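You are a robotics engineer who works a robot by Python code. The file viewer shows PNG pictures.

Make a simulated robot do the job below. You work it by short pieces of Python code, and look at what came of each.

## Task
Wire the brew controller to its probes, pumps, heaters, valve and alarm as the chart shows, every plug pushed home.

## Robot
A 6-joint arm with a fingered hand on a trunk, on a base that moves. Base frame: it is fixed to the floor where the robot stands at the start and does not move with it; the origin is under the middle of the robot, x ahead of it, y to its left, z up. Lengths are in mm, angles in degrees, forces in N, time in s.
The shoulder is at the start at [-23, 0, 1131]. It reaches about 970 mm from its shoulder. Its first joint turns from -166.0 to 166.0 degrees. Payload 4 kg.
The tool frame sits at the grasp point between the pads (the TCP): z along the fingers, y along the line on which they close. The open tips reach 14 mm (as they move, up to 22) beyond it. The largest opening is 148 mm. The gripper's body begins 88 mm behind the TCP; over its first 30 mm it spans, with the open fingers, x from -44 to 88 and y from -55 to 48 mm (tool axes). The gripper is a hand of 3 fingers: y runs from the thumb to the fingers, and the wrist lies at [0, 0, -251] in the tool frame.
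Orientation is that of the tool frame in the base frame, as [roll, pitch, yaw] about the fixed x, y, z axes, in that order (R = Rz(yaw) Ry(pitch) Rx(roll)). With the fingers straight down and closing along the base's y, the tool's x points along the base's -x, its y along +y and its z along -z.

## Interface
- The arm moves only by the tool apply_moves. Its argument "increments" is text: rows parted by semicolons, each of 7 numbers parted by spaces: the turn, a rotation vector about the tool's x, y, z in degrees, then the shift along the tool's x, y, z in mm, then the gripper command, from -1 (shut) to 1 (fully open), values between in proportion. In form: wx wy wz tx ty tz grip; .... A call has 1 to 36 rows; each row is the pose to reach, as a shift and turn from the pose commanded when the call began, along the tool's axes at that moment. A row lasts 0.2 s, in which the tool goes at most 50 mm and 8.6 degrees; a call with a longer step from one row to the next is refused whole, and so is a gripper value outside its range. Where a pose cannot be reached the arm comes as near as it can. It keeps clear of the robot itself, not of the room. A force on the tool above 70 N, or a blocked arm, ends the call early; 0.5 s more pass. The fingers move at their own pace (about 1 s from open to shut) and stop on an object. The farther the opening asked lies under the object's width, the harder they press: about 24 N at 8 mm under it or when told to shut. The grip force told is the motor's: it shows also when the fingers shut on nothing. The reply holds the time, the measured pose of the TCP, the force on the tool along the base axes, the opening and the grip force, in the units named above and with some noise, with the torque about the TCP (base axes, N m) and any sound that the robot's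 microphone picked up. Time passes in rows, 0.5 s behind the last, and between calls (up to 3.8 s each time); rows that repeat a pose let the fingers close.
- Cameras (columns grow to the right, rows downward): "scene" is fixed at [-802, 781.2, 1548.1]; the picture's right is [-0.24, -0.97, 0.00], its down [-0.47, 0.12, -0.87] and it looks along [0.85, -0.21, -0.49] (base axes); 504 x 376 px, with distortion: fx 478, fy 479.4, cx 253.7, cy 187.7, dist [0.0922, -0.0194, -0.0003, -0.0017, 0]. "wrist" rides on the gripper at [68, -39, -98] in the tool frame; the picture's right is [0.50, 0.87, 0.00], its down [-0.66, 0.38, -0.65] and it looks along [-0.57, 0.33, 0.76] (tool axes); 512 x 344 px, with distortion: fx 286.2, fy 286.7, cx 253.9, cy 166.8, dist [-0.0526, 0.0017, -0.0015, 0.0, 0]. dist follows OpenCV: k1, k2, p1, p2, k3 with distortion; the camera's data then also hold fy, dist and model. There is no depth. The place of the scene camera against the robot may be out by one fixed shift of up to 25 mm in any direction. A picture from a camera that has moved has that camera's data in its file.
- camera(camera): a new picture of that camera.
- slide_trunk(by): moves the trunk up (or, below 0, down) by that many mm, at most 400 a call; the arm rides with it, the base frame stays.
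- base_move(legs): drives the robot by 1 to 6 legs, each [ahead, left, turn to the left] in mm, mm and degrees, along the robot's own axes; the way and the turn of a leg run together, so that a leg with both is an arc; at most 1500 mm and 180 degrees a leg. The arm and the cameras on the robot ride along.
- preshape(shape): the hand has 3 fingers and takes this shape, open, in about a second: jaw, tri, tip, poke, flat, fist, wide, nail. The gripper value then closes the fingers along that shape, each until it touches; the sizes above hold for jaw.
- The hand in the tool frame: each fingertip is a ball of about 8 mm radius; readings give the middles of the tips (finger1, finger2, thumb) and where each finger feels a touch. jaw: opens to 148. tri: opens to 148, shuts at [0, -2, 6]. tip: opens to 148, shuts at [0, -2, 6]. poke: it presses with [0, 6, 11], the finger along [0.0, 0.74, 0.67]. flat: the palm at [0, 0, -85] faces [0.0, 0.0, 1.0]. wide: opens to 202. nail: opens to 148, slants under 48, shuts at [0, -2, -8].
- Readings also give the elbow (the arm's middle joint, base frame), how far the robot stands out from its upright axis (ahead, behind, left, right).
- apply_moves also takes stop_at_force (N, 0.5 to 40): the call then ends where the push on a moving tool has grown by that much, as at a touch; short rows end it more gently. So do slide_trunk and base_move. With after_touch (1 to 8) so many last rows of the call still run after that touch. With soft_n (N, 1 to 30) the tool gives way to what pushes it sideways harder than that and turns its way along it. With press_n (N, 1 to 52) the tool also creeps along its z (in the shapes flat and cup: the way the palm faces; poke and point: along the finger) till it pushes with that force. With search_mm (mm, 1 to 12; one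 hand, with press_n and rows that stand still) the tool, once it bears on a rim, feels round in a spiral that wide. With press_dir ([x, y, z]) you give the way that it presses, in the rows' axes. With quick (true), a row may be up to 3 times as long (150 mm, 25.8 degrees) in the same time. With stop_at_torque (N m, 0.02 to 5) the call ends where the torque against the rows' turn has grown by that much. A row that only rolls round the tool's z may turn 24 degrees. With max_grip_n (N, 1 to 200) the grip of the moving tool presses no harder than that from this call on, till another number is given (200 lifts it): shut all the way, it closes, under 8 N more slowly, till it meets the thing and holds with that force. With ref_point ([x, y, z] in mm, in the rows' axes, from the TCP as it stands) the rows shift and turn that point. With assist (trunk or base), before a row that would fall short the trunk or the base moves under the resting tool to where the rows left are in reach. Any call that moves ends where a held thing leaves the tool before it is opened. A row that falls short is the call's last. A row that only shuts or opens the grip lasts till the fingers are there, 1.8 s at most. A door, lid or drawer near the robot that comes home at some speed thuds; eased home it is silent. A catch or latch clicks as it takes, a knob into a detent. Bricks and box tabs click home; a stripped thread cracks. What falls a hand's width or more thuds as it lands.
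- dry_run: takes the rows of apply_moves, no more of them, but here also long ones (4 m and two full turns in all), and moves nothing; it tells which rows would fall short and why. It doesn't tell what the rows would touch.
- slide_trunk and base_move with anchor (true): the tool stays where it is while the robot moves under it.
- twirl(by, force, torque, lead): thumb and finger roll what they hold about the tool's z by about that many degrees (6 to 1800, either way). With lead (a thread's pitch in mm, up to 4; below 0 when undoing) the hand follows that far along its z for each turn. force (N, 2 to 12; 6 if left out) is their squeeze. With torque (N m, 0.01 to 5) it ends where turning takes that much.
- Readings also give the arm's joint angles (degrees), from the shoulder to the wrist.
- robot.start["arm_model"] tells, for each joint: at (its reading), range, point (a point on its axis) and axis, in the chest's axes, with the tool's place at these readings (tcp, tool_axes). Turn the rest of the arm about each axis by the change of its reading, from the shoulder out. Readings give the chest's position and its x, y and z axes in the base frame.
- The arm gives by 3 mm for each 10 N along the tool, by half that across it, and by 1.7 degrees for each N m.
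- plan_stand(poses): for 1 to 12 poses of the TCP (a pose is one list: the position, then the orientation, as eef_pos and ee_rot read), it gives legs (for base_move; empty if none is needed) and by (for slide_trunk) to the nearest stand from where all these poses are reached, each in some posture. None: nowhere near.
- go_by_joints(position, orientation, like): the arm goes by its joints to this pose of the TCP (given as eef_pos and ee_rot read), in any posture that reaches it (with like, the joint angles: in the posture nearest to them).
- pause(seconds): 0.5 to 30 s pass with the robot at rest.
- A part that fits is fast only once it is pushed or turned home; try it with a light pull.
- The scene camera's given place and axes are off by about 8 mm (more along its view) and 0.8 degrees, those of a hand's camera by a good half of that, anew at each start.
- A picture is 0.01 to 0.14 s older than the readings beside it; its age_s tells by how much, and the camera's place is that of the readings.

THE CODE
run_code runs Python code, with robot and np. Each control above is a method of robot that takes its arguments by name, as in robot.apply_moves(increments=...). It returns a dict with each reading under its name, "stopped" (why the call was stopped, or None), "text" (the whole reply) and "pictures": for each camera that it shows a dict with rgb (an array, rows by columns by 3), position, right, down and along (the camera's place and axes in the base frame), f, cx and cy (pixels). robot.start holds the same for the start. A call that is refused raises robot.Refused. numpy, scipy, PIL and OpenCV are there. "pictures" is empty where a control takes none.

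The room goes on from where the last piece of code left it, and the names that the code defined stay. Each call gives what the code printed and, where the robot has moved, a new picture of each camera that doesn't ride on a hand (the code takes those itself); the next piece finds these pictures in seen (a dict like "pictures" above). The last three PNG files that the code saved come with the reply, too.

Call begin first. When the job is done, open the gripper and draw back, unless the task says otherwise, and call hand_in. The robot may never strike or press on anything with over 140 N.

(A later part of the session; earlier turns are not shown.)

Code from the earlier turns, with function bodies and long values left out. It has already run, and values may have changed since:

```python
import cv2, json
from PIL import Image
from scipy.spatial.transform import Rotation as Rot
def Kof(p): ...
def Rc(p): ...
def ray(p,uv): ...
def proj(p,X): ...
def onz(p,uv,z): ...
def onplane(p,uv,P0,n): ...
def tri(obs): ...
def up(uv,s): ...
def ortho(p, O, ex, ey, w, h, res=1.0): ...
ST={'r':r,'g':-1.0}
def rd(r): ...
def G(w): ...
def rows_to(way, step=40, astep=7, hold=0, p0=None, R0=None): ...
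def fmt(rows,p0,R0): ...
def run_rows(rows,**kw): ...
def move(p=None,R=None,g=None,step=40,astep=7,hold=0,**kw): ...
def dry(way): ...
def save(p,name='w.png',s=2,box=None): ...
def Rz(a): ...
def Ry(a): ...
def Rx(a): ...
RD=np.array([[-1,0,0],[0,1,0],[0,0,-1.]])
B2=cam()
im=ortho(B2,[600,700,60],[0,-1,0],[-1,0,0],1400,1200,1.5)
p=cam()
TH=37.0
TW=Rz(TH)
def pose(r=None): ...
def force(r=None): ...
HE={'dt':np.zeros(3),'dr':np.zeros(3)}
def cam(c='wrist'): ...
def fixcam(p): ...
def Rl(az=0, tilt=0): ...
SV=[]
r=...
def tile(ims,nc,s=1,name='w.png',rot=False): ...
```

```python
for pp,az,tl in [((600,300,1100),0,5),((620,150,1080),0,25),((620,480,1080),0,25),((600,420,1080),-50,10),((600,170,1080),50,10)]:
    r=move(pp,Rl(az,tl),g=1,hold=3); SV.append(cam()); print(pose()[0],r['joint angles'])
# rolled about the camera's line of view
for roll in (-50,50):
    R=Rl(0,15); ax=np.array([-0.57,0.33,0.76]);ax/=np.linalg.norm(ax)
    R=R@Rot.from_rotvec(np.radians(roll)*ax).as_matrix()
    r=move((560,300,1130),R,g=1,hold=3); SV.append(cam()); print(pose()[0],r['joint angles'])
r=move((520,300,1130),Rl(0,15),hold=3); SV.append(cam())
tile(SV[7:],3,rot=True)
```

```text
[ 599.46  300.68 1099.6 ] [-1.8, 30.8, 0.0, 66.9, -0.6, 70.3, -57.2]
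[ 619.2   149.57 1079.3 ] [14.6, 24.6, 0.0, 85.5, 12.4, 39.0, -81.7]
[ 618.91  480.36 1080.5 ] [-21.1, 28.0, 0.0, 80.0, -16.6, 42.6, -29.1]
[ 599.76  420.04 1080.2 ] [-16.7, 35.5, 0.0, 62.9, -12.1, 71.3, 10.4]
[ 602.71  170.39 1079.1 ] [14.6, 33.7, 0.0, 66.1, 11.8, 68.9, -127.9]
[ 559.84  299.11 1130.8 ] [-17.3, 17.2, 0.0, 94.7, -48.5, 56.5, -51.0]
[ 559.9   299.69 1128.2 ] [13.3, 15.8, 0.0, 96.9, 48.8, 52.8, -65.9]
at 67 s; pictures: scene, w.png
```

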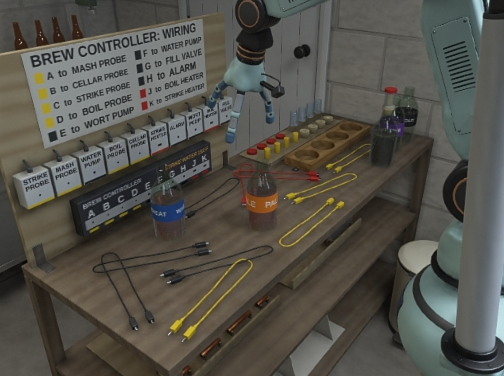

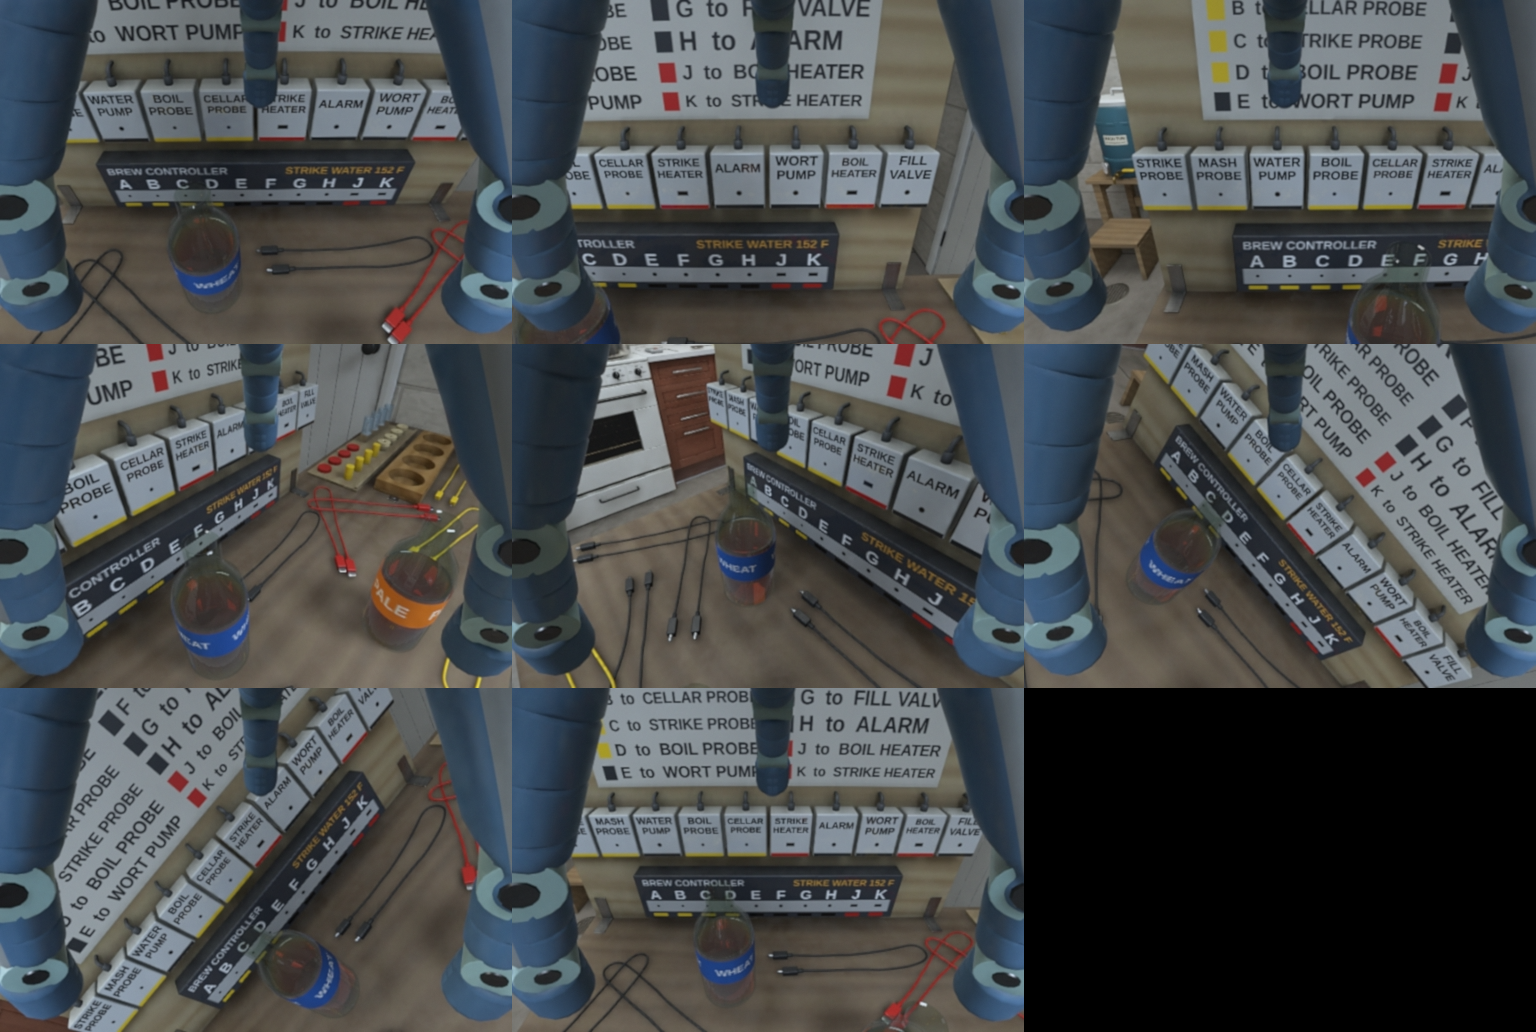

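```python
from scipy.optimize import least_squares
import scipy.sparse as sp
fm=np.ones((344,512),np.uint8)*255
cv2.fillPoly(fm,[np.array([[0,5],[55,5],[78,45],[55,90],[45,160],[70,250],[95,344],[0,344]]),np.array([[512,10],[455,8],[425,45],[445,130],[440,190],[410,344],[512,344]]),np.array([[228,230],[275,230],[280,344],[222,344]])],0)
sift=cv2.SIFT_create(contrastThreshold=0.02)
def feats(p):
    g=cv2.resize(cv2.cvtColor(p['rgb'],cv2.COLOR_RGB2GRAY),None,fx=2,fy=2,interpolation=cv2.INTER_CUBIC)
    k,d=sift.detectAndCompute(g,cv2.resize(fm,None,fx=2,fy=2,interpolation=cv2.INTER_NEAREST))
    uv=(np.array([q.pt for q in k])-0.25+.5)/2-.5
    return uv,d
def normed(p,uv): return cv2.undistortPoints(np.array(uv,float).reshape(-1,1,2),Kof(p),np.array(p['dist'],float))[:,0]
F=[feats(p) for p in SV]; N=[normed(p,f[0]) for p,f in zip(SV,F)]
bf=cv2.BFMatcher()
pairs=[]
for i in range(len(SV)):
    for j in range(i+1,len(SV)):
        m=[a for a,b in bf.knnMatch(F[i][1],F[j][1],k=2) if a.distance<0.72*b.distance]
        if len(m)<8: continue
        a=np.array([x.queryIdx for x in m]);b=np.array([x.trainIdx for x in m])
        d1=np.c_[N[i][a],np.ones(len(a))]@Rc(SV[i]).T;d2=np.c_[N[j][b],np.ones(len(a))]@Rc(SV[j]).T
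        t=SV[j]['position']-SV[i]['position']
        n=np.cross(t,d1);n/=np.linalg.norm(n,axis=1)[:,None]
        e=np.abs((n*d2).sum(1))/np.linalg.norm(d2,axis=1)*286
        ok=e<6
        pairs.append((i,j,a[ok],b[ok]))
print(len(pairs),sum(len(x[2]) for x in pairs))
I=np.concatenate([[x[0]]*len(x[2]) for x in pairs]).astype(int);J=np.concatenate([[x[1]]*len(x[2]) for x in pairs]).astype(int)
n1=np.vstack([N[x[0]][x[2]] for x in pairs]);n2=np.vstack([N[x[1]][x[3]] for x in pairs])
n1=np.c_[n1,np.ones(len(n1))];n2=np.c_[n2,np.ones(len(n2))]
R0s=np.array([p['Rc0'] for p in SV]);P0s=np.array([p['pos0'] for p in SV])
def res(x,per=False):
    Rs=R0s@Rot.from_rotvec(x[3:6]).as_matrix();Ps=P0s+R0s@x[:3]
    if per:
        y=x[6:].reshape(-1,6);Rs=Rot.from_rotvec(y[:,3:]).as_matrix()@Rs;Ps=Ps+y[:,:3]
    d1=np.einsum('nij,nj->ni',Rs[I],n1);d2=np.einsum('nij,nj->ni',Rs[J],n2);t=Ps[J]-Ps[I]
    a=np.cross(t,d1);b=np.cross(t,d2)
    e=(a*d2).sum(1)/np.sqrt((a*a).sum(1)+(b*b).sum(1))*286
    if per: return np.r_[e,(y[:,:3]/0.3*0.3).ravel(),(y[:,3:]/np.radians(0.06)*0.3).ravel()]
    return e
print(np.median(np.abs(res(np.zeros(6)))))
s=least_squares(res,np.zeros(6),loss='cauchy',f_scale=0.4,x_scale=[1,1,1,.002,.002,.002]);print(s.x[:3],np.degrees(s.x[3:]),np.median(np.abs(s.fun)))
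s2=least_squares(res,np.r_[s.x,np.zeros(6*len(SV))],args=(True,),loss='cauchy',f_scale=0.4,x_scale=[1,1,1,.002,.002,.002]*(1+len(SV)));print(s2.x[:3],np.degrees(s2.x[3:6]),np.median(np.abs(s2.fun[:len(I)])))
y=s2.x[6:].reshape(-1,6);print(np.c_[y[:,:3],np.degrees(y[:,3:])])
print(np.sqrt(np.diag(np.linalg.inv(s2.jac.T@s2.jac)))[:6]*0.3*np.array([1,1,1,57,57,57]))
```

```text
105 19115
0.9420216299698014
[ 1.15 -0.07  4.5 ] [-0.7   0.39 -0.4 ] 0.29545908189098763
[1.2  0.84 6.88] [-0.59  0.38 -0.2 ] 0.11590689164422142
[[ 0.01  1.08  0.08 -0.04 -0.19  0.06]
 [ 0.08  0.34 -1.53  0.01 -0.05  0.03]
 [ 2.29  0.04  3.14 -0.04  0.26  0.13]
 [-0.05  0.46  0.02 -0.04 -0.17 -0.07]
 [ 1.1   1.28  0.21 -0.02  0.06 -0.04]
 [-0.14 -0.3  -0.08 -0.01  0.01  0.07]
 [-0.06 -0.35 -0.17 -0.02  0.02 -0.14]
 [ 0.4   0.91  0.06  0.01 -0.03 -0.07]
 [ 0.22  0.81  0.01  0.01  0.11 -0.04]
 [-0.17  0.12 -1.47 -0.06 -0.19  0.01]
 [-0.46 -0.29  0.15  0.04 -0.01  0.05]
 [-0.05 -0.41  1.33  0.07  0.01 -0.05]
 [ 0.36 -0.35 -0.38  0.02  0.02  0.02]
 [-0.09 -0.01 -0.61  0.06 -0.05  0.01]
 [-0.19 -0.12  0.71 -0.    0.05 -0.01]]
[0.42 0.35 0.63 0.05 0.04 0.05]
at 67 s; pictures: none, as the robot has not moved
```

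```python
HE['dt']=s2.x[:3].copy();HE['dr']=s2.x[3:6].copy()
for p in SV: fixcam(p)
Rs=np.array([Rc(p) for p in SV]);Ps=np.array([p['position'] for p in SV])
Rs=Rot.from_rotvec(y[:,3:]).as_matrix()@Rs;Ps=Ps+y[:,:3]
d1=np.einsum('nij,nj->ni',Rs[I],n1);d2=np.einsum('nij,nj->ni',Rs[J],n2)
d1/=np.linalg.norm(d1,axis=1)[:,None];d2/=np.linalg.norm(d2,axis=1)[:,None]
t=Ps[J]-Ps[I];c=(d1*d2).sum(1);a=((t*d1).sum(1)-c*(t*d2).sum(1))/(1-c*c)
X=Ps[I]+a[:,None]*d1;ok=(np.abs(s2.fun[:len(I)])<0.4)&(c<np.cos(np.radians(15)))&(a>0)
X=X[ok];print(len(X))
import matplotlib; matplotlib.use('Agg'); import matplotlib.pyplot as plt
fig,ax=plt.subplots(1,2,figsize=(14,8));ax[0].plot(X[:,0],X[:,2],'.',ms=1);ax[0].set_xlim(500,950);ax[0].set_ylim(720,1250);ax[0].grid()
ax[1].plot(X[:,1],X[:,0],'.',ms=1);ax[1].set_xlim(750,-150);ax[1].set_ylim(800,920);ax[1].grid();plt.savefig('o.png');plt.close()
```

```text
5936
Traceback (most recent call last):
  File "code11", line 11, in <module>
    import matplotlib; matplotlib.use('Agg'); import matplotlib.pyplot as plt
    ^^^^^^^^^^^^^^^^^
ModuleNotFoundError: No module named 'matplotlib'
at 67 s; pictures: none, as the robot has not moved
```

```python
def fitpl(Q):
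    A=np.c_[np.ones(len(Q)),Q[:,1]-300,Q[:,2]-Q[:,2].mean()]
    s=least_squares(lambda w:A@w-Q[:,0],[np.median(Q[:,0]),0,0],loss='cauchy',f_scale=1);return s.x,np.degrees(s.x[1:]),len(Q),np.median(np.abs(s.fun))
m=(X[:,0]>800)&(X[:,0]<920)&(X[:,1]>-70)&(X[:,1]<690)
print('chart',fitpl(X[m&(X[:,2]>1060)]))
print('boxes',fitpl(X[m&(X[:,2]>935)&(X[:,2]<1010)]))
print('ctrl',fitpl(X[m&(X[:,2]>790)&(X[:,2]<880)]))
mt=(X[:,2]<790)&(X[:,2]>740)&(X[:,0]<820)&(X[:,0]>380);print(np.percentile(X[mt,2],[10,25,50,75,90]),mt.sum())
a=ortho(SV[8],[834,420,1040],[0,-1,0],[0,0,-1],540,290,0.4)
b=ortho(SV[9],[834,720,1040],[0,-1,0],[0,0,-1],540,290,0.4)
Image.fromarray(np.vstack([a,b])).save('o.png')
```

```text
chart (array([880.68,  -0.01,  -0.  ]), array([-0.54, -0.17]), 1800, np.float64(0.36566337269312044))
boxes (array([847.65,  -0.01,   0.01]), array([-0.54,  0.29]), 1596, np.float64(0.5476800953239263))
ctrl (array([847.51,  -0.01,  -0.  ]), array([-0.56, -0.06]), 1255, np.float64(0.7927161362995321))
[758.51 761.74 763.95 766.29 768.6 ] 166
at 67 s; pictures: o.png
```

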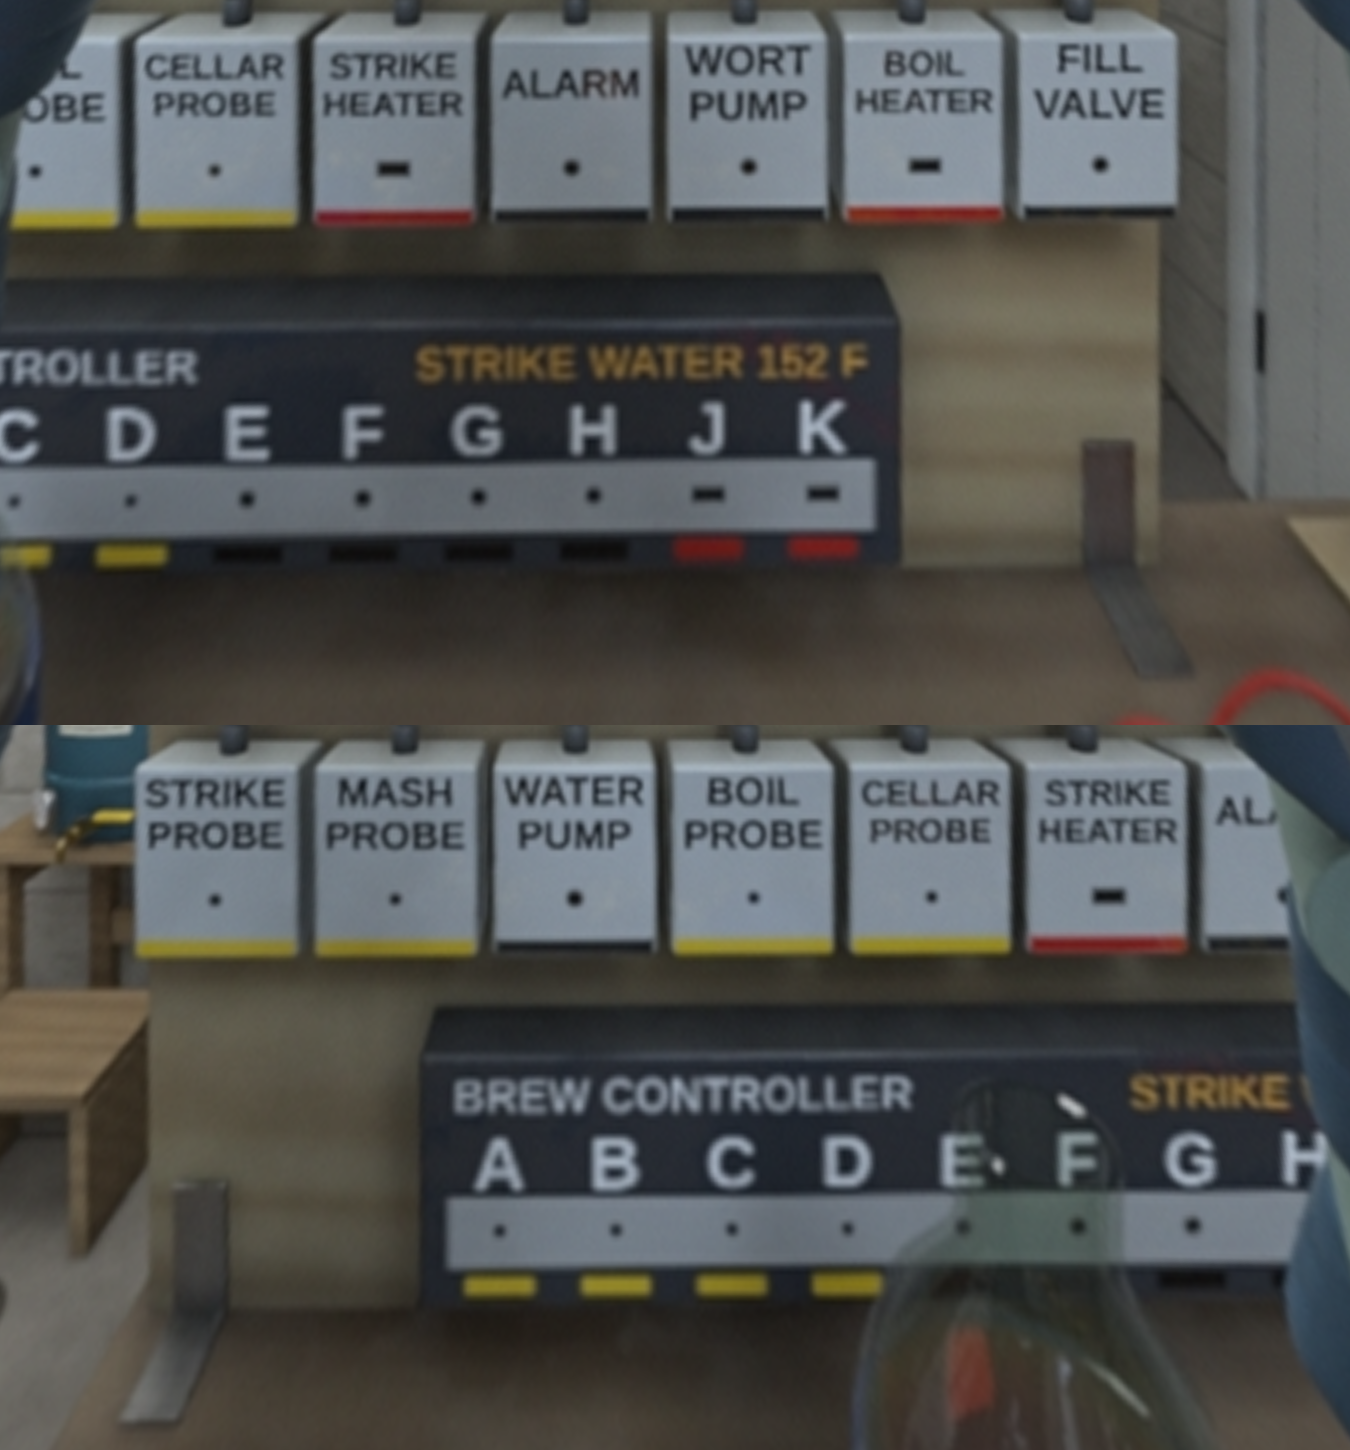

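```python
dT=Rz(0.55).T;TH=37.55;TW=Rz(TH)
for p in SV:
    for k in('pos0','tcp'): p[k]=dT@p[k]
    p['Rc0']=dT@p['Rc0'];p['R']=dT@p['R'];fixcam(p)
XF=(dT@np.array([847.6,300,0]))[0];print(XF)
def blob(p,yz,win=9,res=0.25,X=None,ret=False):
    X=XF if X is None else X
    y,z=yz
    for it in range(2):
        a=ortho(p,[X,y+win,z+win],[0,-1,0],[0,0,-1],2*win+res/2,2*win+res/2,res).astype(float).mean(2)
        bg=np.percentile(a,70);d=bg-a;d=np.clip(d-0.35*d.max(),0,None)
        n,lab=cv2.connectedComponents((d>0).astype(np.uint8))
        best=None
        for k in range(1,n):
            mk=lab==k
            if mk[0].any() or mk[-1].any() or mk[:,0].any() or mk[:,-1].any(): continue
            if best is None or d[mk].sum()>d[best].sum(): best=mk
        if best is None: return None
        w=d*best;v,u=np.indices(a.shape);y=y+win-(w*u).sum()/w.sum()*res;z=z+win-(w*v).sum()/w.sum()*res
        if (bg-a[best].min())/bg<0.25: return None
    return np.array([y,z])
names_u=['STRIKE PROBE','MASH PROBE','WATER PUMP','BOIL PROBE','CELLAR PROBE','STRIKE HEATER','ALARM','WORT PUMP','BOIL HEATER','FILL VALVE'];names_c=list('ABCDEFGHJK')
def cv(p,y,z):
    o=p['position'];q=dT@np.array([834,y,z]);return (o+(q-o)*(XF-o[0])/(q[0]-o[0]))[1:]
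y0=cv(SV[9],720-214*.4,1040-(900-725)*.4);y1=cv(SV[8],420-1100*.4,1040-164*.4)
c0=cv(SV[9],720-500*.4,1040-(1230-725)*.4);c1=cv(SV[8],420-823*.4,1040-493*.4)
SK={}
for i in range(10):
    SK[names_u[i]]=y0+(y1-y0)*i/9;SK[names_c[i]]=c0+(c1-c0)*i/9
for k in names_u+names_c:
    L=[]
    for p in SV:
        u,v=proj(p,[XF,*SK[k]])
        if 5<u<506 and 5<v<338 and fm[int(v),int(u)]:
            b=blob(p,SK[k],win=11)
            if b is not None and np.linalg.norm(b-SK[k])<5: L.append(b)
    L=np.array(L);print(k,SK[k],len(L),np.median(L,0),L.std(0));SK[k]=np.median(L,0)
ZT=760
a=ortho(SV[0],[900,760,763],[0,-1,0],[-1,0,0],1000,560,0.8)
Image.fromarray(a).save('o.png')
```

```text
850.440697537686
STRIKE PROBE [631.16 964.7 ] 7 [630.98 964.18] [0.43 0.9 ]
MASH PROBE [556.91 964.85] 10 [556.54 964.27] [0.56 0.97]
WATER PUMP [482.66 965.  ] 10 [482.36 964.46] [0.69 0.71]
BOIL PROBE [408.42 965.15] 13 [408.08 964.64] [0.63 0.85]
CELLAR PROBE [334.17 965.3 ] 14 [333.88 964.72] [0.56 0.95]
STRIKE HEATER [259.92 965.45] 12 [259.71 964.76] [0.43 0.81]
ALARM [185.68 965.61] 14 [185.57 964.9 ] [0.73 1.  ]
WORT PUMP [111.43 965.76] 10 [111.14 964.94] [0.9  0.97]
BOIL HEATER [ 37.18 965.91] 11 [ 36.8  965.13] [0.67 1.01]
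FILL VALVE [-37.06 966.06] 10 [-37.36 965.18] [0.72 1.1 ]
A [513.2  827.41] 12 [513.13 826.97] [0.57 0.97]
B [465.04 827.54] 14 [464.97 826.92] [0.58 1.06]
C [416.88 827.67] 12 [416.67 826.98] [0.56 1.04]
D [368.71 827.8 ] 11 [368.65 826.93] [0.61 1.1 ]
E [320.55 827.94] 14 [320.52 827.06] [0.49 1.08]
F [272.39 828.07] 14 [272.49 827.11] [0.47 1.1 ]
G [224.23 828.2 ] 15 [224.29 827.55] [0.66 1.09]
H [176.07 828.33] 14 [176.31 827.52] [0.74 1.13]
J [127.91 828.46] 14 [128.19 827.68] [0.82 1.14]
K [ 79.74 828.59] 13 [ 79.86 827.65] [0.83 1.15]
at 67 s; pictures: o.png
```

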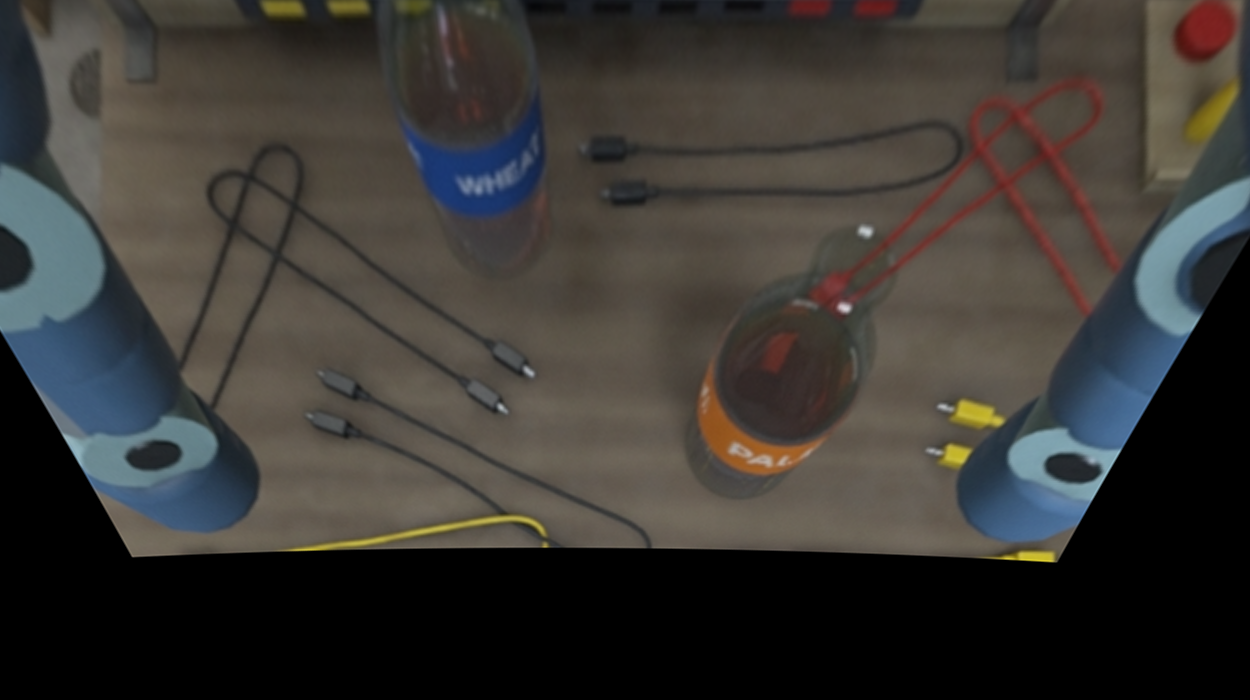

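```python
r=move((470,590,1100),Rl(0,-15),g=1)
r=move((470,590,950),Rl(0,-25),hold=3);A1=cam()
print(r['joint angles'],r['stands out'])
save(A1['rgb'][::-1,::-1])
Image.fromarray(ortho(A1,[700,760,765],[0,-1,0],[-1,0,0],400,360,0.4)).save('o.png')
```

```text
[-28.1, 53.5, 0.0, 54.6, 8.0, 87.4, -33.9] [637.0, 274.0, 395.0, 260.0]
at 71 s; pictures: scene, w.png, o.png
```

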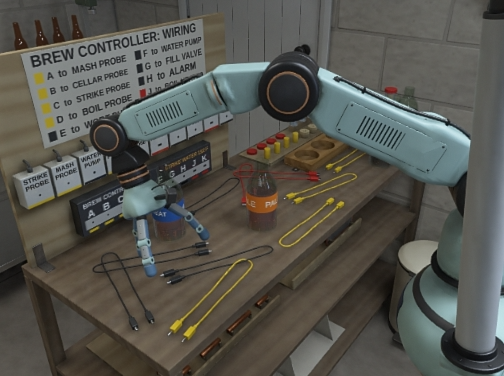

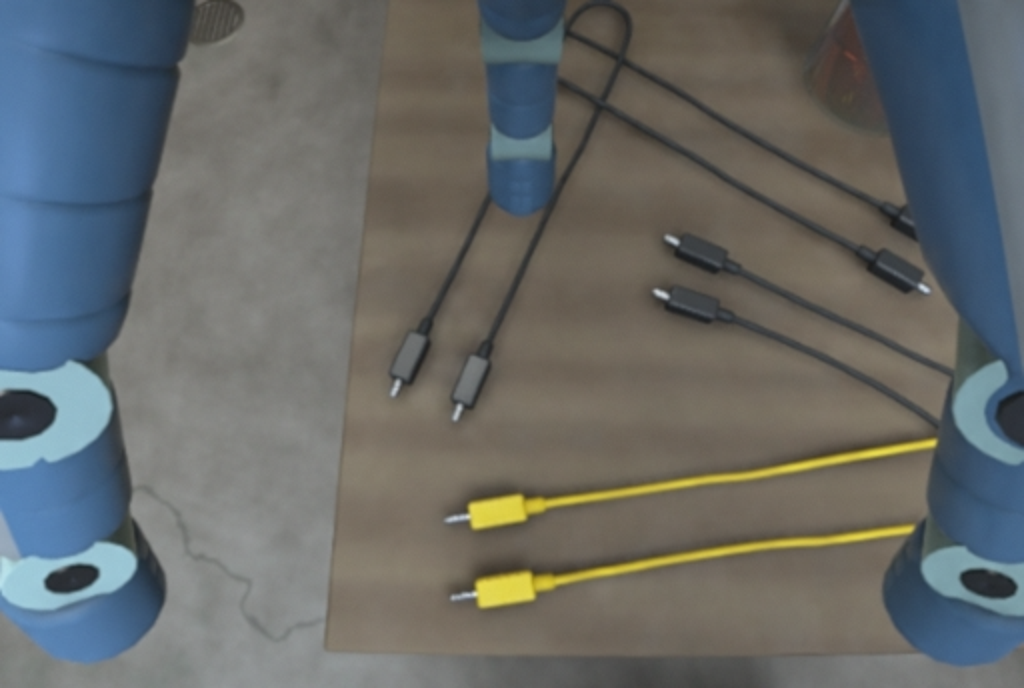

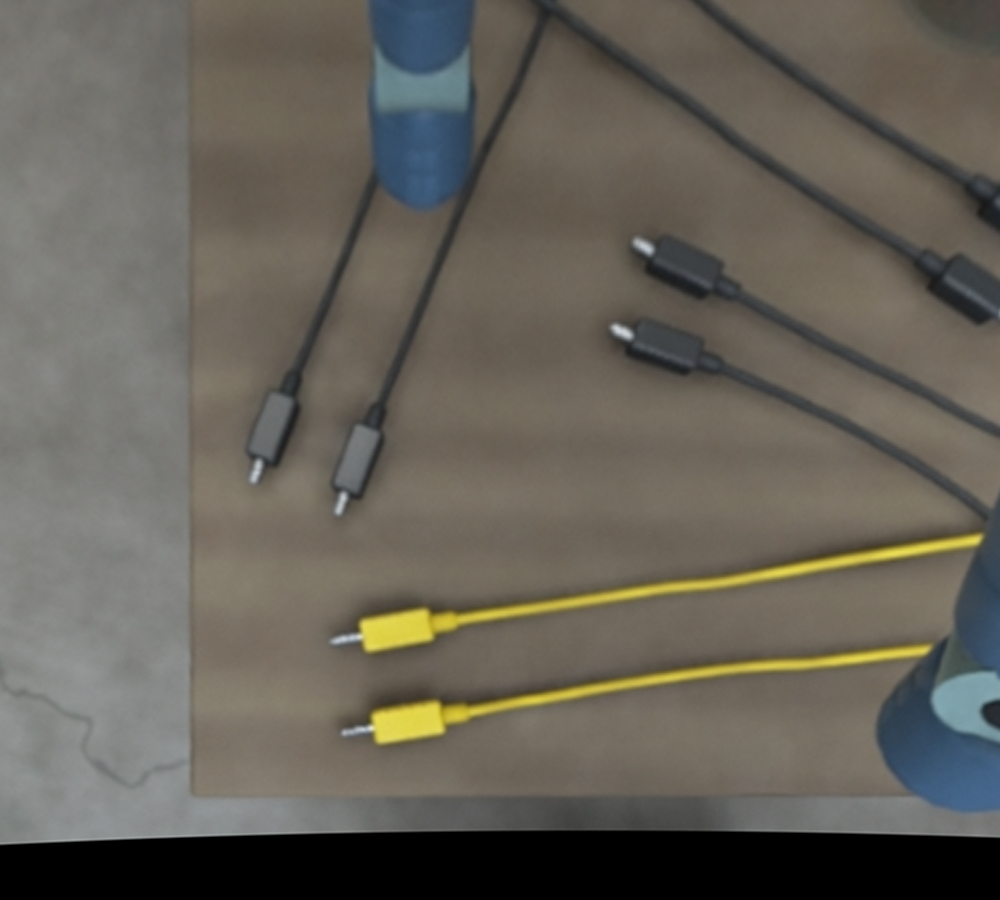

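```python
r=move((470,560,1120),Rl(0,-15))
BV=[]
for pp,az,tl in [((600,400,1090),0,-15),((660,330,1080),0,-5),((500,230,1090),0,-25),((470,120,1090),0,-15),((450,-60,1120),-40,-15),((430,-120,1140),-50,5)]:
    r=move(pp,Rl(az,tl),hold=3); BV.append(cam()); print(pose()[0],r['joint angles'])
tile(BV,3,rot=True)
a=ortho(BV[4],[920,300,763],[0,-1,0],[-1,0,0],1000,560,0.8)
Image.fromarray(a).save('o.png')
```

```text
[ 596.77  401.72 1089.6 ] [-10.8, 61.7, 0.0, 10.8, 1.6, 115.2, -48.8]
[ 617.09  378.28 1086.1 ] [-8.7, 59.7, 0.0, 14.7, 0.8, 109.7, -51.4]
[ 498.38  229.26 1091.4 ] [4.5, 36.2, 0.0, 62.6, -1.5, 98.8, -64.5]
[ 468.76  121.98 1087.3 ] [16.6, 27.4, 0.0, 76.7, -2.1, 83.3, -76.2]
[ 452.67  -60.9  1123.  ] [37.5, 41.3, 0.0, 48.3, 4.7, 99.8, -57.9]
[ 428.23 -121.07 1139.7 ] [43.5, 27.4, 0.0, 69.4, 4.8, 73.1, -54.4]
at 82 s; pictures: scene, w.png, o.png
```

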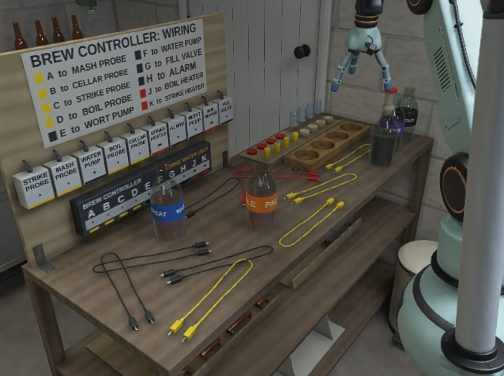

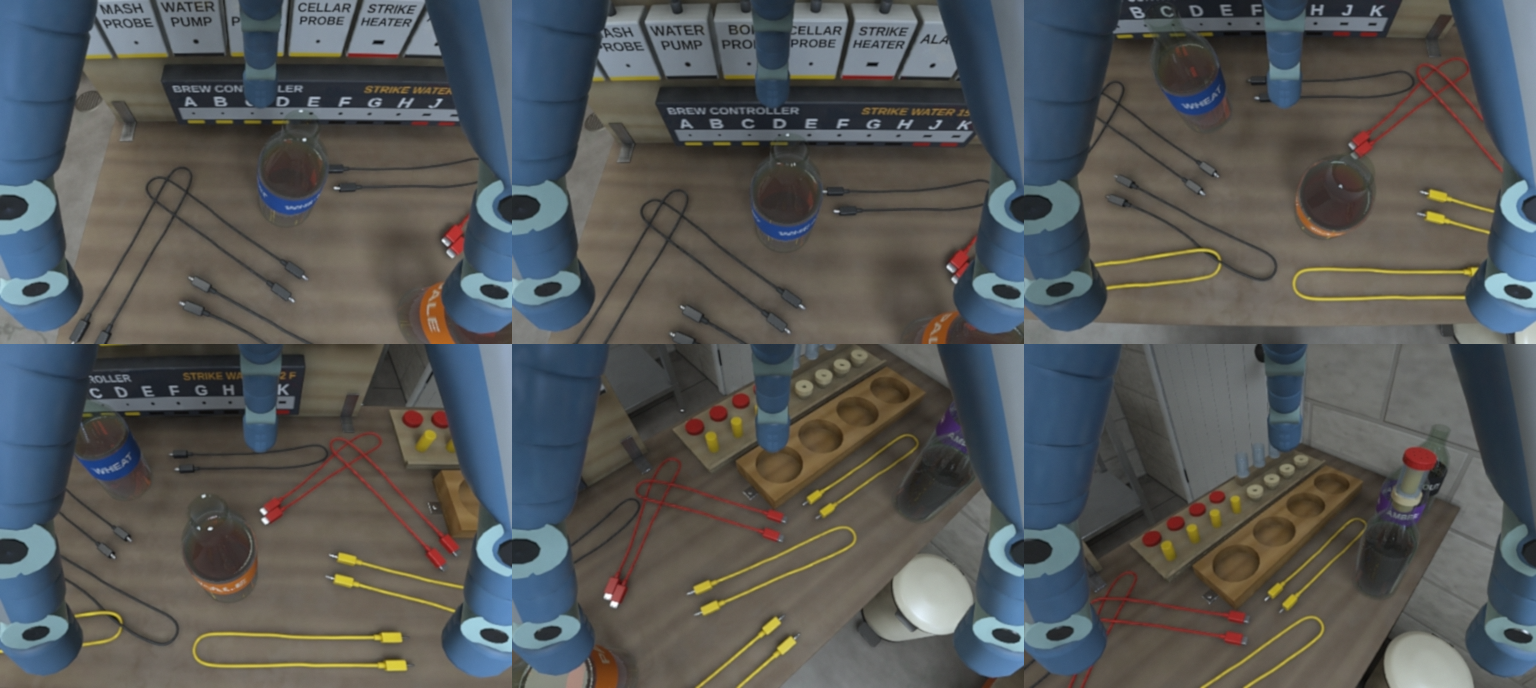

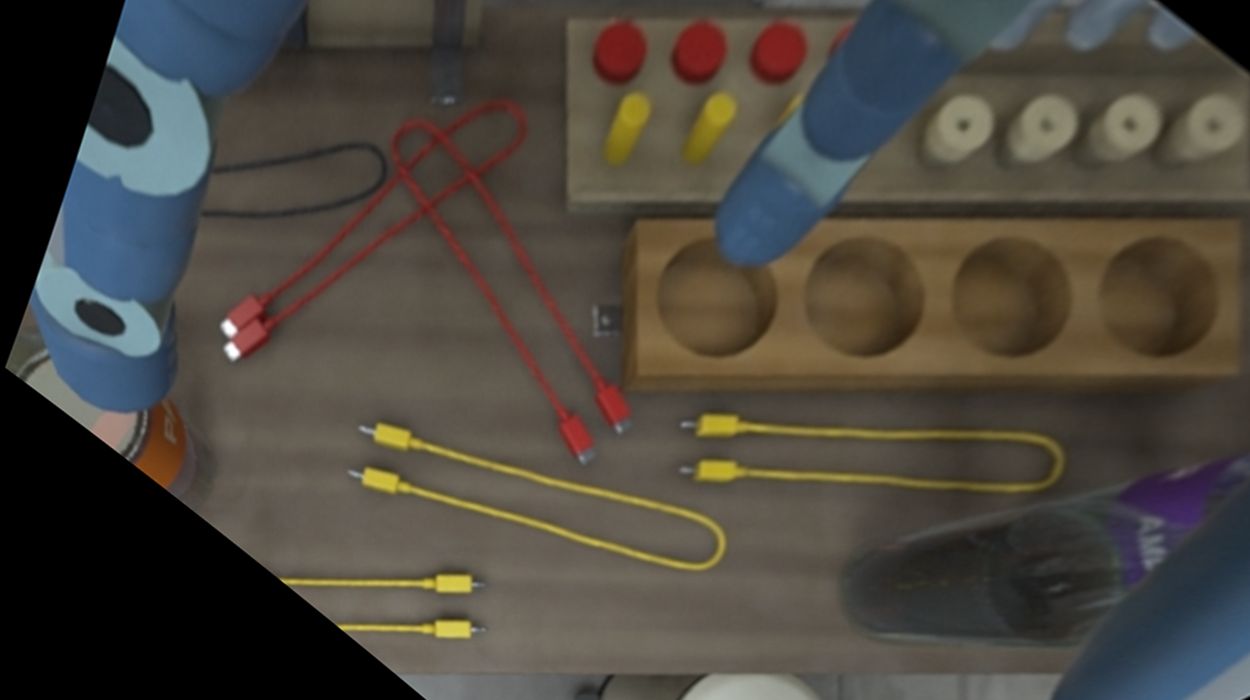

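```python
def labelmask(p,col):
    h=cv2.cvtColor(p['rgb'],cv2.COLOR_RGB2HSV).astype(int)
    if col=='blue': return (h[...,0]>106)&(h[...,0]<120)&(h[...,1]>185)&(h[...,2]>45)
    return (h[...,0]>6)&(h[...,0]<18)&(h[...,1]>175)&(h[...,2]>90)
def bottle_axis(views,col,guess):
    rows=[]
    for p in views:
        m=labelmask(p,col).astype(np.uint8)
        c=proj(p,[*guess,860])
        if not(30<c[0]<480 and 20<c[1]<330): continue
        m=cv2.morphologyEx(m,cv2.MORPH_CLOSE,np.ones((5,5),np.uint8))
        v,u=np.nonzero(m)
        if len(u)<100: continue
        n=normed(p,np.c_[u,v]);d=np.c_[n,np.ones(len(n))]@Rc(p).T;o=p['position']
        a0=np.arctan2(guess[1]-o[1],guess[0]-o[0]);a=(np.arctan2(d[:,1],d[:,0])-a0+np.pi)%(2*np.pi)-np.pi
        D=np.hypot(guess[1]-o[1],guess[0]-o[0]);z=o[2]+d[:,2]/np.hypot(d[:,0],d[:,1])*D
        ok=(np.abs(a)<np.arcsin(min(.99,58/D)))&(z>730)&(z<900)&(fm[v,u]>0)
        if ok.sum()<100 or D<110: continue
        if (cv2.erode(fm,np.ones((7,7),np.uint8))[v[ok],u[ok]]==0).any(): continue
        rows.append((o[0],o[1],a0+np.percentile(a[ok],0.3),a0+np.percentile(a[ok],99.7)))
    rows=np.array(rows)
    def f(x):
        a=np.arctan2(x[1]-rows[:,1],x[0]-rows[:,0]);D=np.hypot(x[1]-rows[:,1],x[0]-rows[:,0]);h=np.arcsin(x[2]/D)
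        w=lambda q:(q+np.pi)%(2*np.pi)-np.pi
        return np.r_[w(a-h-rows[:,2])*D,w(a+h-rows[:,3])*D]
    s=least_squares(f,[*guess,40],loss='cauchy');print(len(rows),s.x,s.fun);return s.x
WB=bottle_axis(SV+BV,'blue',(720,360));PB=bottle_axis(SV+BV,'orange',(548,168))
def vert(p,c,w=120,z1=1040,h=300,res=0.4):
    o=p['position'];n=np.array([c[0]-o[0],c[1]-o[1],0]);n/=np.linalg.norm(n);ex=np.array([n[1],-n[0],0])
    return ortho(p,np.array([c[0],c[1],z1])-ex*w/2,ex,[0,0,-1],w,h,res)
Image.fromarray(np.hstack([vert(SV[i],WB) for i in (1,2,4,5,11)])).save('o.png')
```

```text
code16:24: RuntimeWarning: invalid value encountered in arcsin
  a=np.arctan2(x[1]-rows[:,1],x[0]-rows[:,0]);D=np.hypot(x[1]-rows[:,1],x[0]-rows[:,0]);h=np.arcsin(x[2]/D)
14 [712.24 364.5   33.05] [ 2.01  5.16  0.76  2.91  1.71  0.52 -3.61 -2.68 -6.86 -0.16 -1.22 -0.18 -4.87 -3.06 -0.16  0.33  0.74 -2.69  0.22 -1.36  2.12  5.2   2.31  0.87
 -0.33 -0.03 -1.48 -0.86]
3 [546.5  168.99  41.08] [-0.32  0.06  0.36  6.63  0.08 -0.14]
at 82 s; pictures: o.png
```

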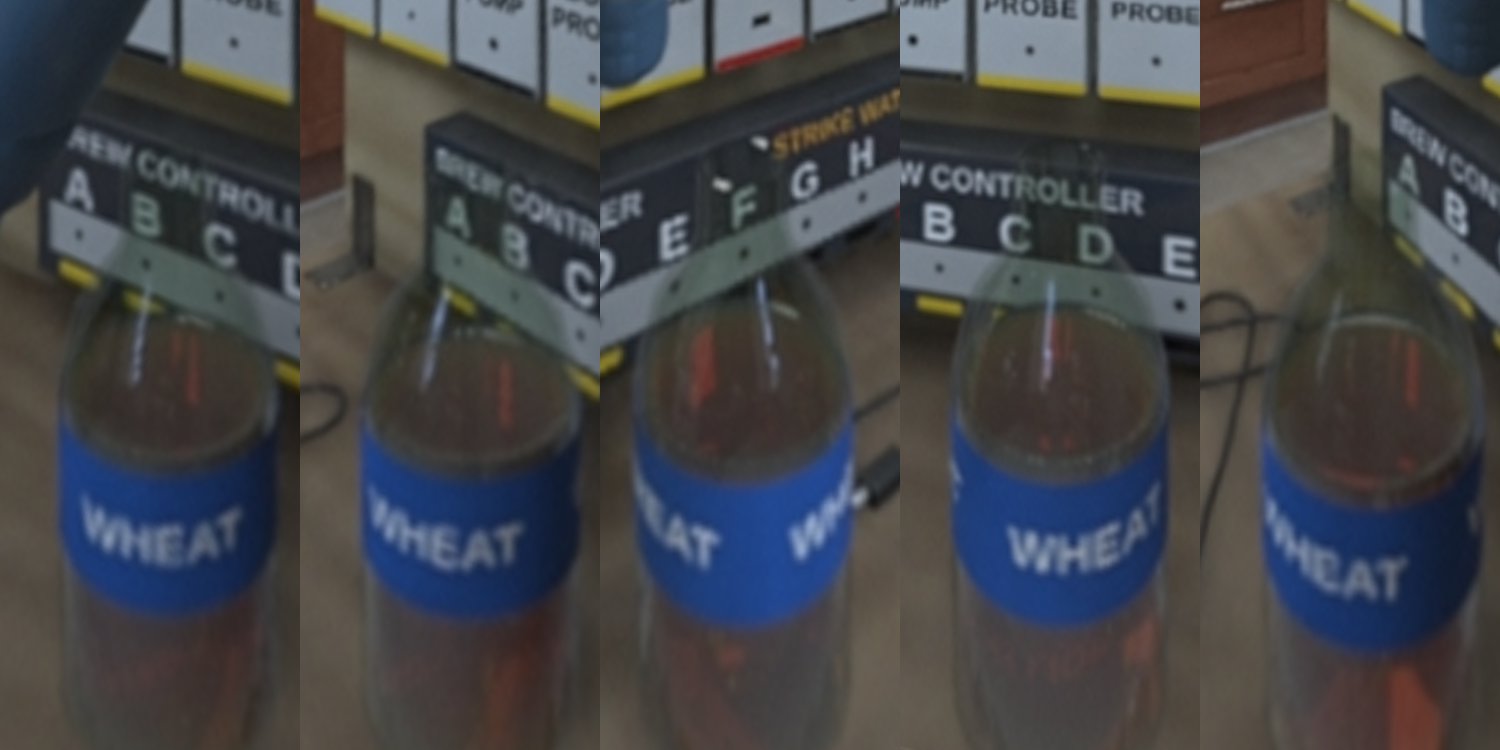

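```python
def labelmask(p,col):
    a=p['rgb'].astype(int);h=cv2.cvtColor(p['rgb'],cv2.COLOR_RGB2HSV).astype(int)
    if col=='blue': return (h[...,0]>104)&(h[...,0]<125)&(h[...,1]>125)&(a[...,2]-a[...,0]>28)
    return (h[...,0]>6)&(h[...,0]<18)&(h[...,1]>160)&(h[...,2]>70)
WB=bottle_axis([SV[i] for i in(0,1,2,3,4,5,10,11,12,13,14)],'blue',(715,360));PB=bottle_axis(SV+BV,'orange',(548,168))
def circ(c,r,z,n=60):
    a=np.linspace(0,2*np.pi,n);return np.c_[c[0]+r*np.cos(a),c[1]+r*np.sin(a),np.full(n,z)]
def draw(p,curves,s=3,box=None,gain=1.0,cols=None,rot=True):
    a=np.clip(p['rgb'].astype(float)*gain,0,255).astype(np.uint8)
    a=cv2.resize(a,None,fx=s,fy=s,interpolation=cv2.INTER_CUBIC)
    for i,c in enumerate(curves):
        uv=(np.atleast_2d(proj(p,c))+.5)*s-.5
        col=(0,255,0) if cols is None else cols[i]
        if len(uv)==1: cv2.circle(a,tuple(int(round(v*16)) for v in uv[0]),3*16,col,1,cv2.LINE_AA,4)
        else: cv2.polylines(a,[np.round(uv*16).astype(np.int32)],False,col,1,cv2.LINE_AA,4)
    if box is not None:
        x0,y0,w,h=[int(v*s) for v in box];b=np.zeros((h,w,3),np.uint8)
        xs,ys=max(x0,0),max(y0,0);q=a[ys:y0+h,xs:x0+w];b[ys-y0:ys-y0+q.shape[0],xs-x0:xs-x0+q.shape[1]]=q;a=b
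    return np.ascontiguousarray(a[::-1,::-1]) if rot else a
ims=[]
for p,c in [(SV[0],PB),(SV[2],PB),(SV[6],PB),(BV[3],PB),(SV[6],WB),(SV[9],WB),(SV[10],WB),(BV[1],WB)]:
    u,v=proj(p,[c[0],c[1],930]);ims.append(draw(p,[circ(c,17,974)[:30],circ(c,41,760)[:60]],3,(u-62,v-85,124,150),1.6))
tile(ims,4,name='o.png')
```

```text
11 [719.94 362.8   41.78] [ 0.49 -1.42 -2.24  0.02  1.09  0.1  -0.92 -3.74 -0.09  0.4   0.35  0.86  0.11  0.08 -0.63  0.32 -0.53 -0.42  0.36 -0.25  0.19 -0.04]
4 [546.09 169.33  42.1 ] [-0.57  0.66 -2.6   0.29  2.82 -0.11 59.49 -0.29]
at 82 s; pictures: o.png
```

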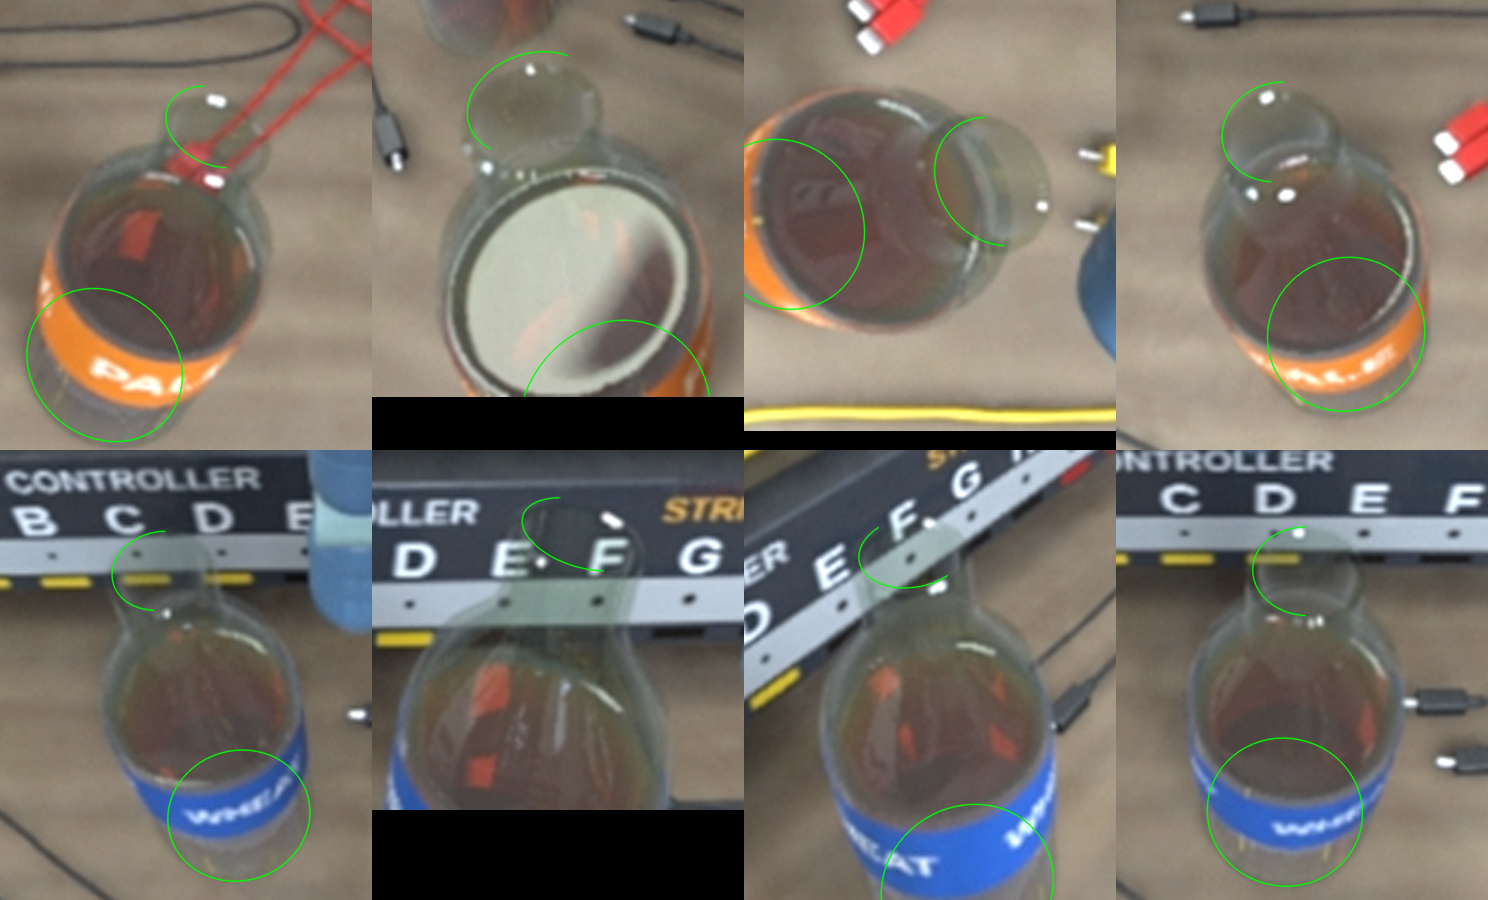

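```python
def base():
    x,y,h=ST['r']['robot x, y, heading'];q=TW.T@np.array([x,y,0]);return np.array([q[0],q[1],h-TH])
def goto_base(X,Y,h=0,**kw):
    b=base();d=Rz(b[2]).T@np.array([X-b[0],Y-b[1],0])
    dh=h-b[2]
    r=rd(robot.base_move(legs=[[float(d[0]),float(d[1]),float(dh) if abs(dh)>1.5 else 0.]],**kw))
    if r['stopped']: print('BASE STOPPED',r['stopped'])
    print('base',base());return r
r=move((400,280,1150),Rl(0,0))
goto_base(120,10)
RV=[]
for pp,az,tl in [((600,-250,1100),-20,-10),((660,-400,1100),-30,0),((680,-330,1050),-70,-5)]:
    print(dry([(pp,Rl(az,tl))]).split('\n')[0])
    r=move(pp,Rl(az,tl),hold=3); RV.append(cam()); print(pose()[0],r['joint angles'])
tile(RV,2,rot=True,s=1.5)
```

```text
base [123.12   4.62  -0.05]
every row is in reach
[ 600.11 -250.42 1097.8 ] [27.5, 32.2, 0.0, 66.6, 1.8, 84.6, -68.3]
would fall short: row 1 (row 1: the arm is stretched; short by 7.0 mm and 1.0 degrees; no clear posture reaches the last pose from here; it does with the base 100.0 mm ahead and 0.0 to the left; it does with the tool turned by [6.0, -14.0, 0.0] degrees about the base axes; with assist the robot looks for a place from which the rows are in reach)
[ 655.91 -393.59 1100.6 ] [37.0, 62.5, 0.0, 8.2, 4.4, 104.0, -66.0]
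every row is in reach
[ 680.3  -330.86 1051.4 ] [32.2, 53.6, 0.0, 34.5, 7.1, 89.8, -22.5]
at 93 s; pictures: scene, w.png
```

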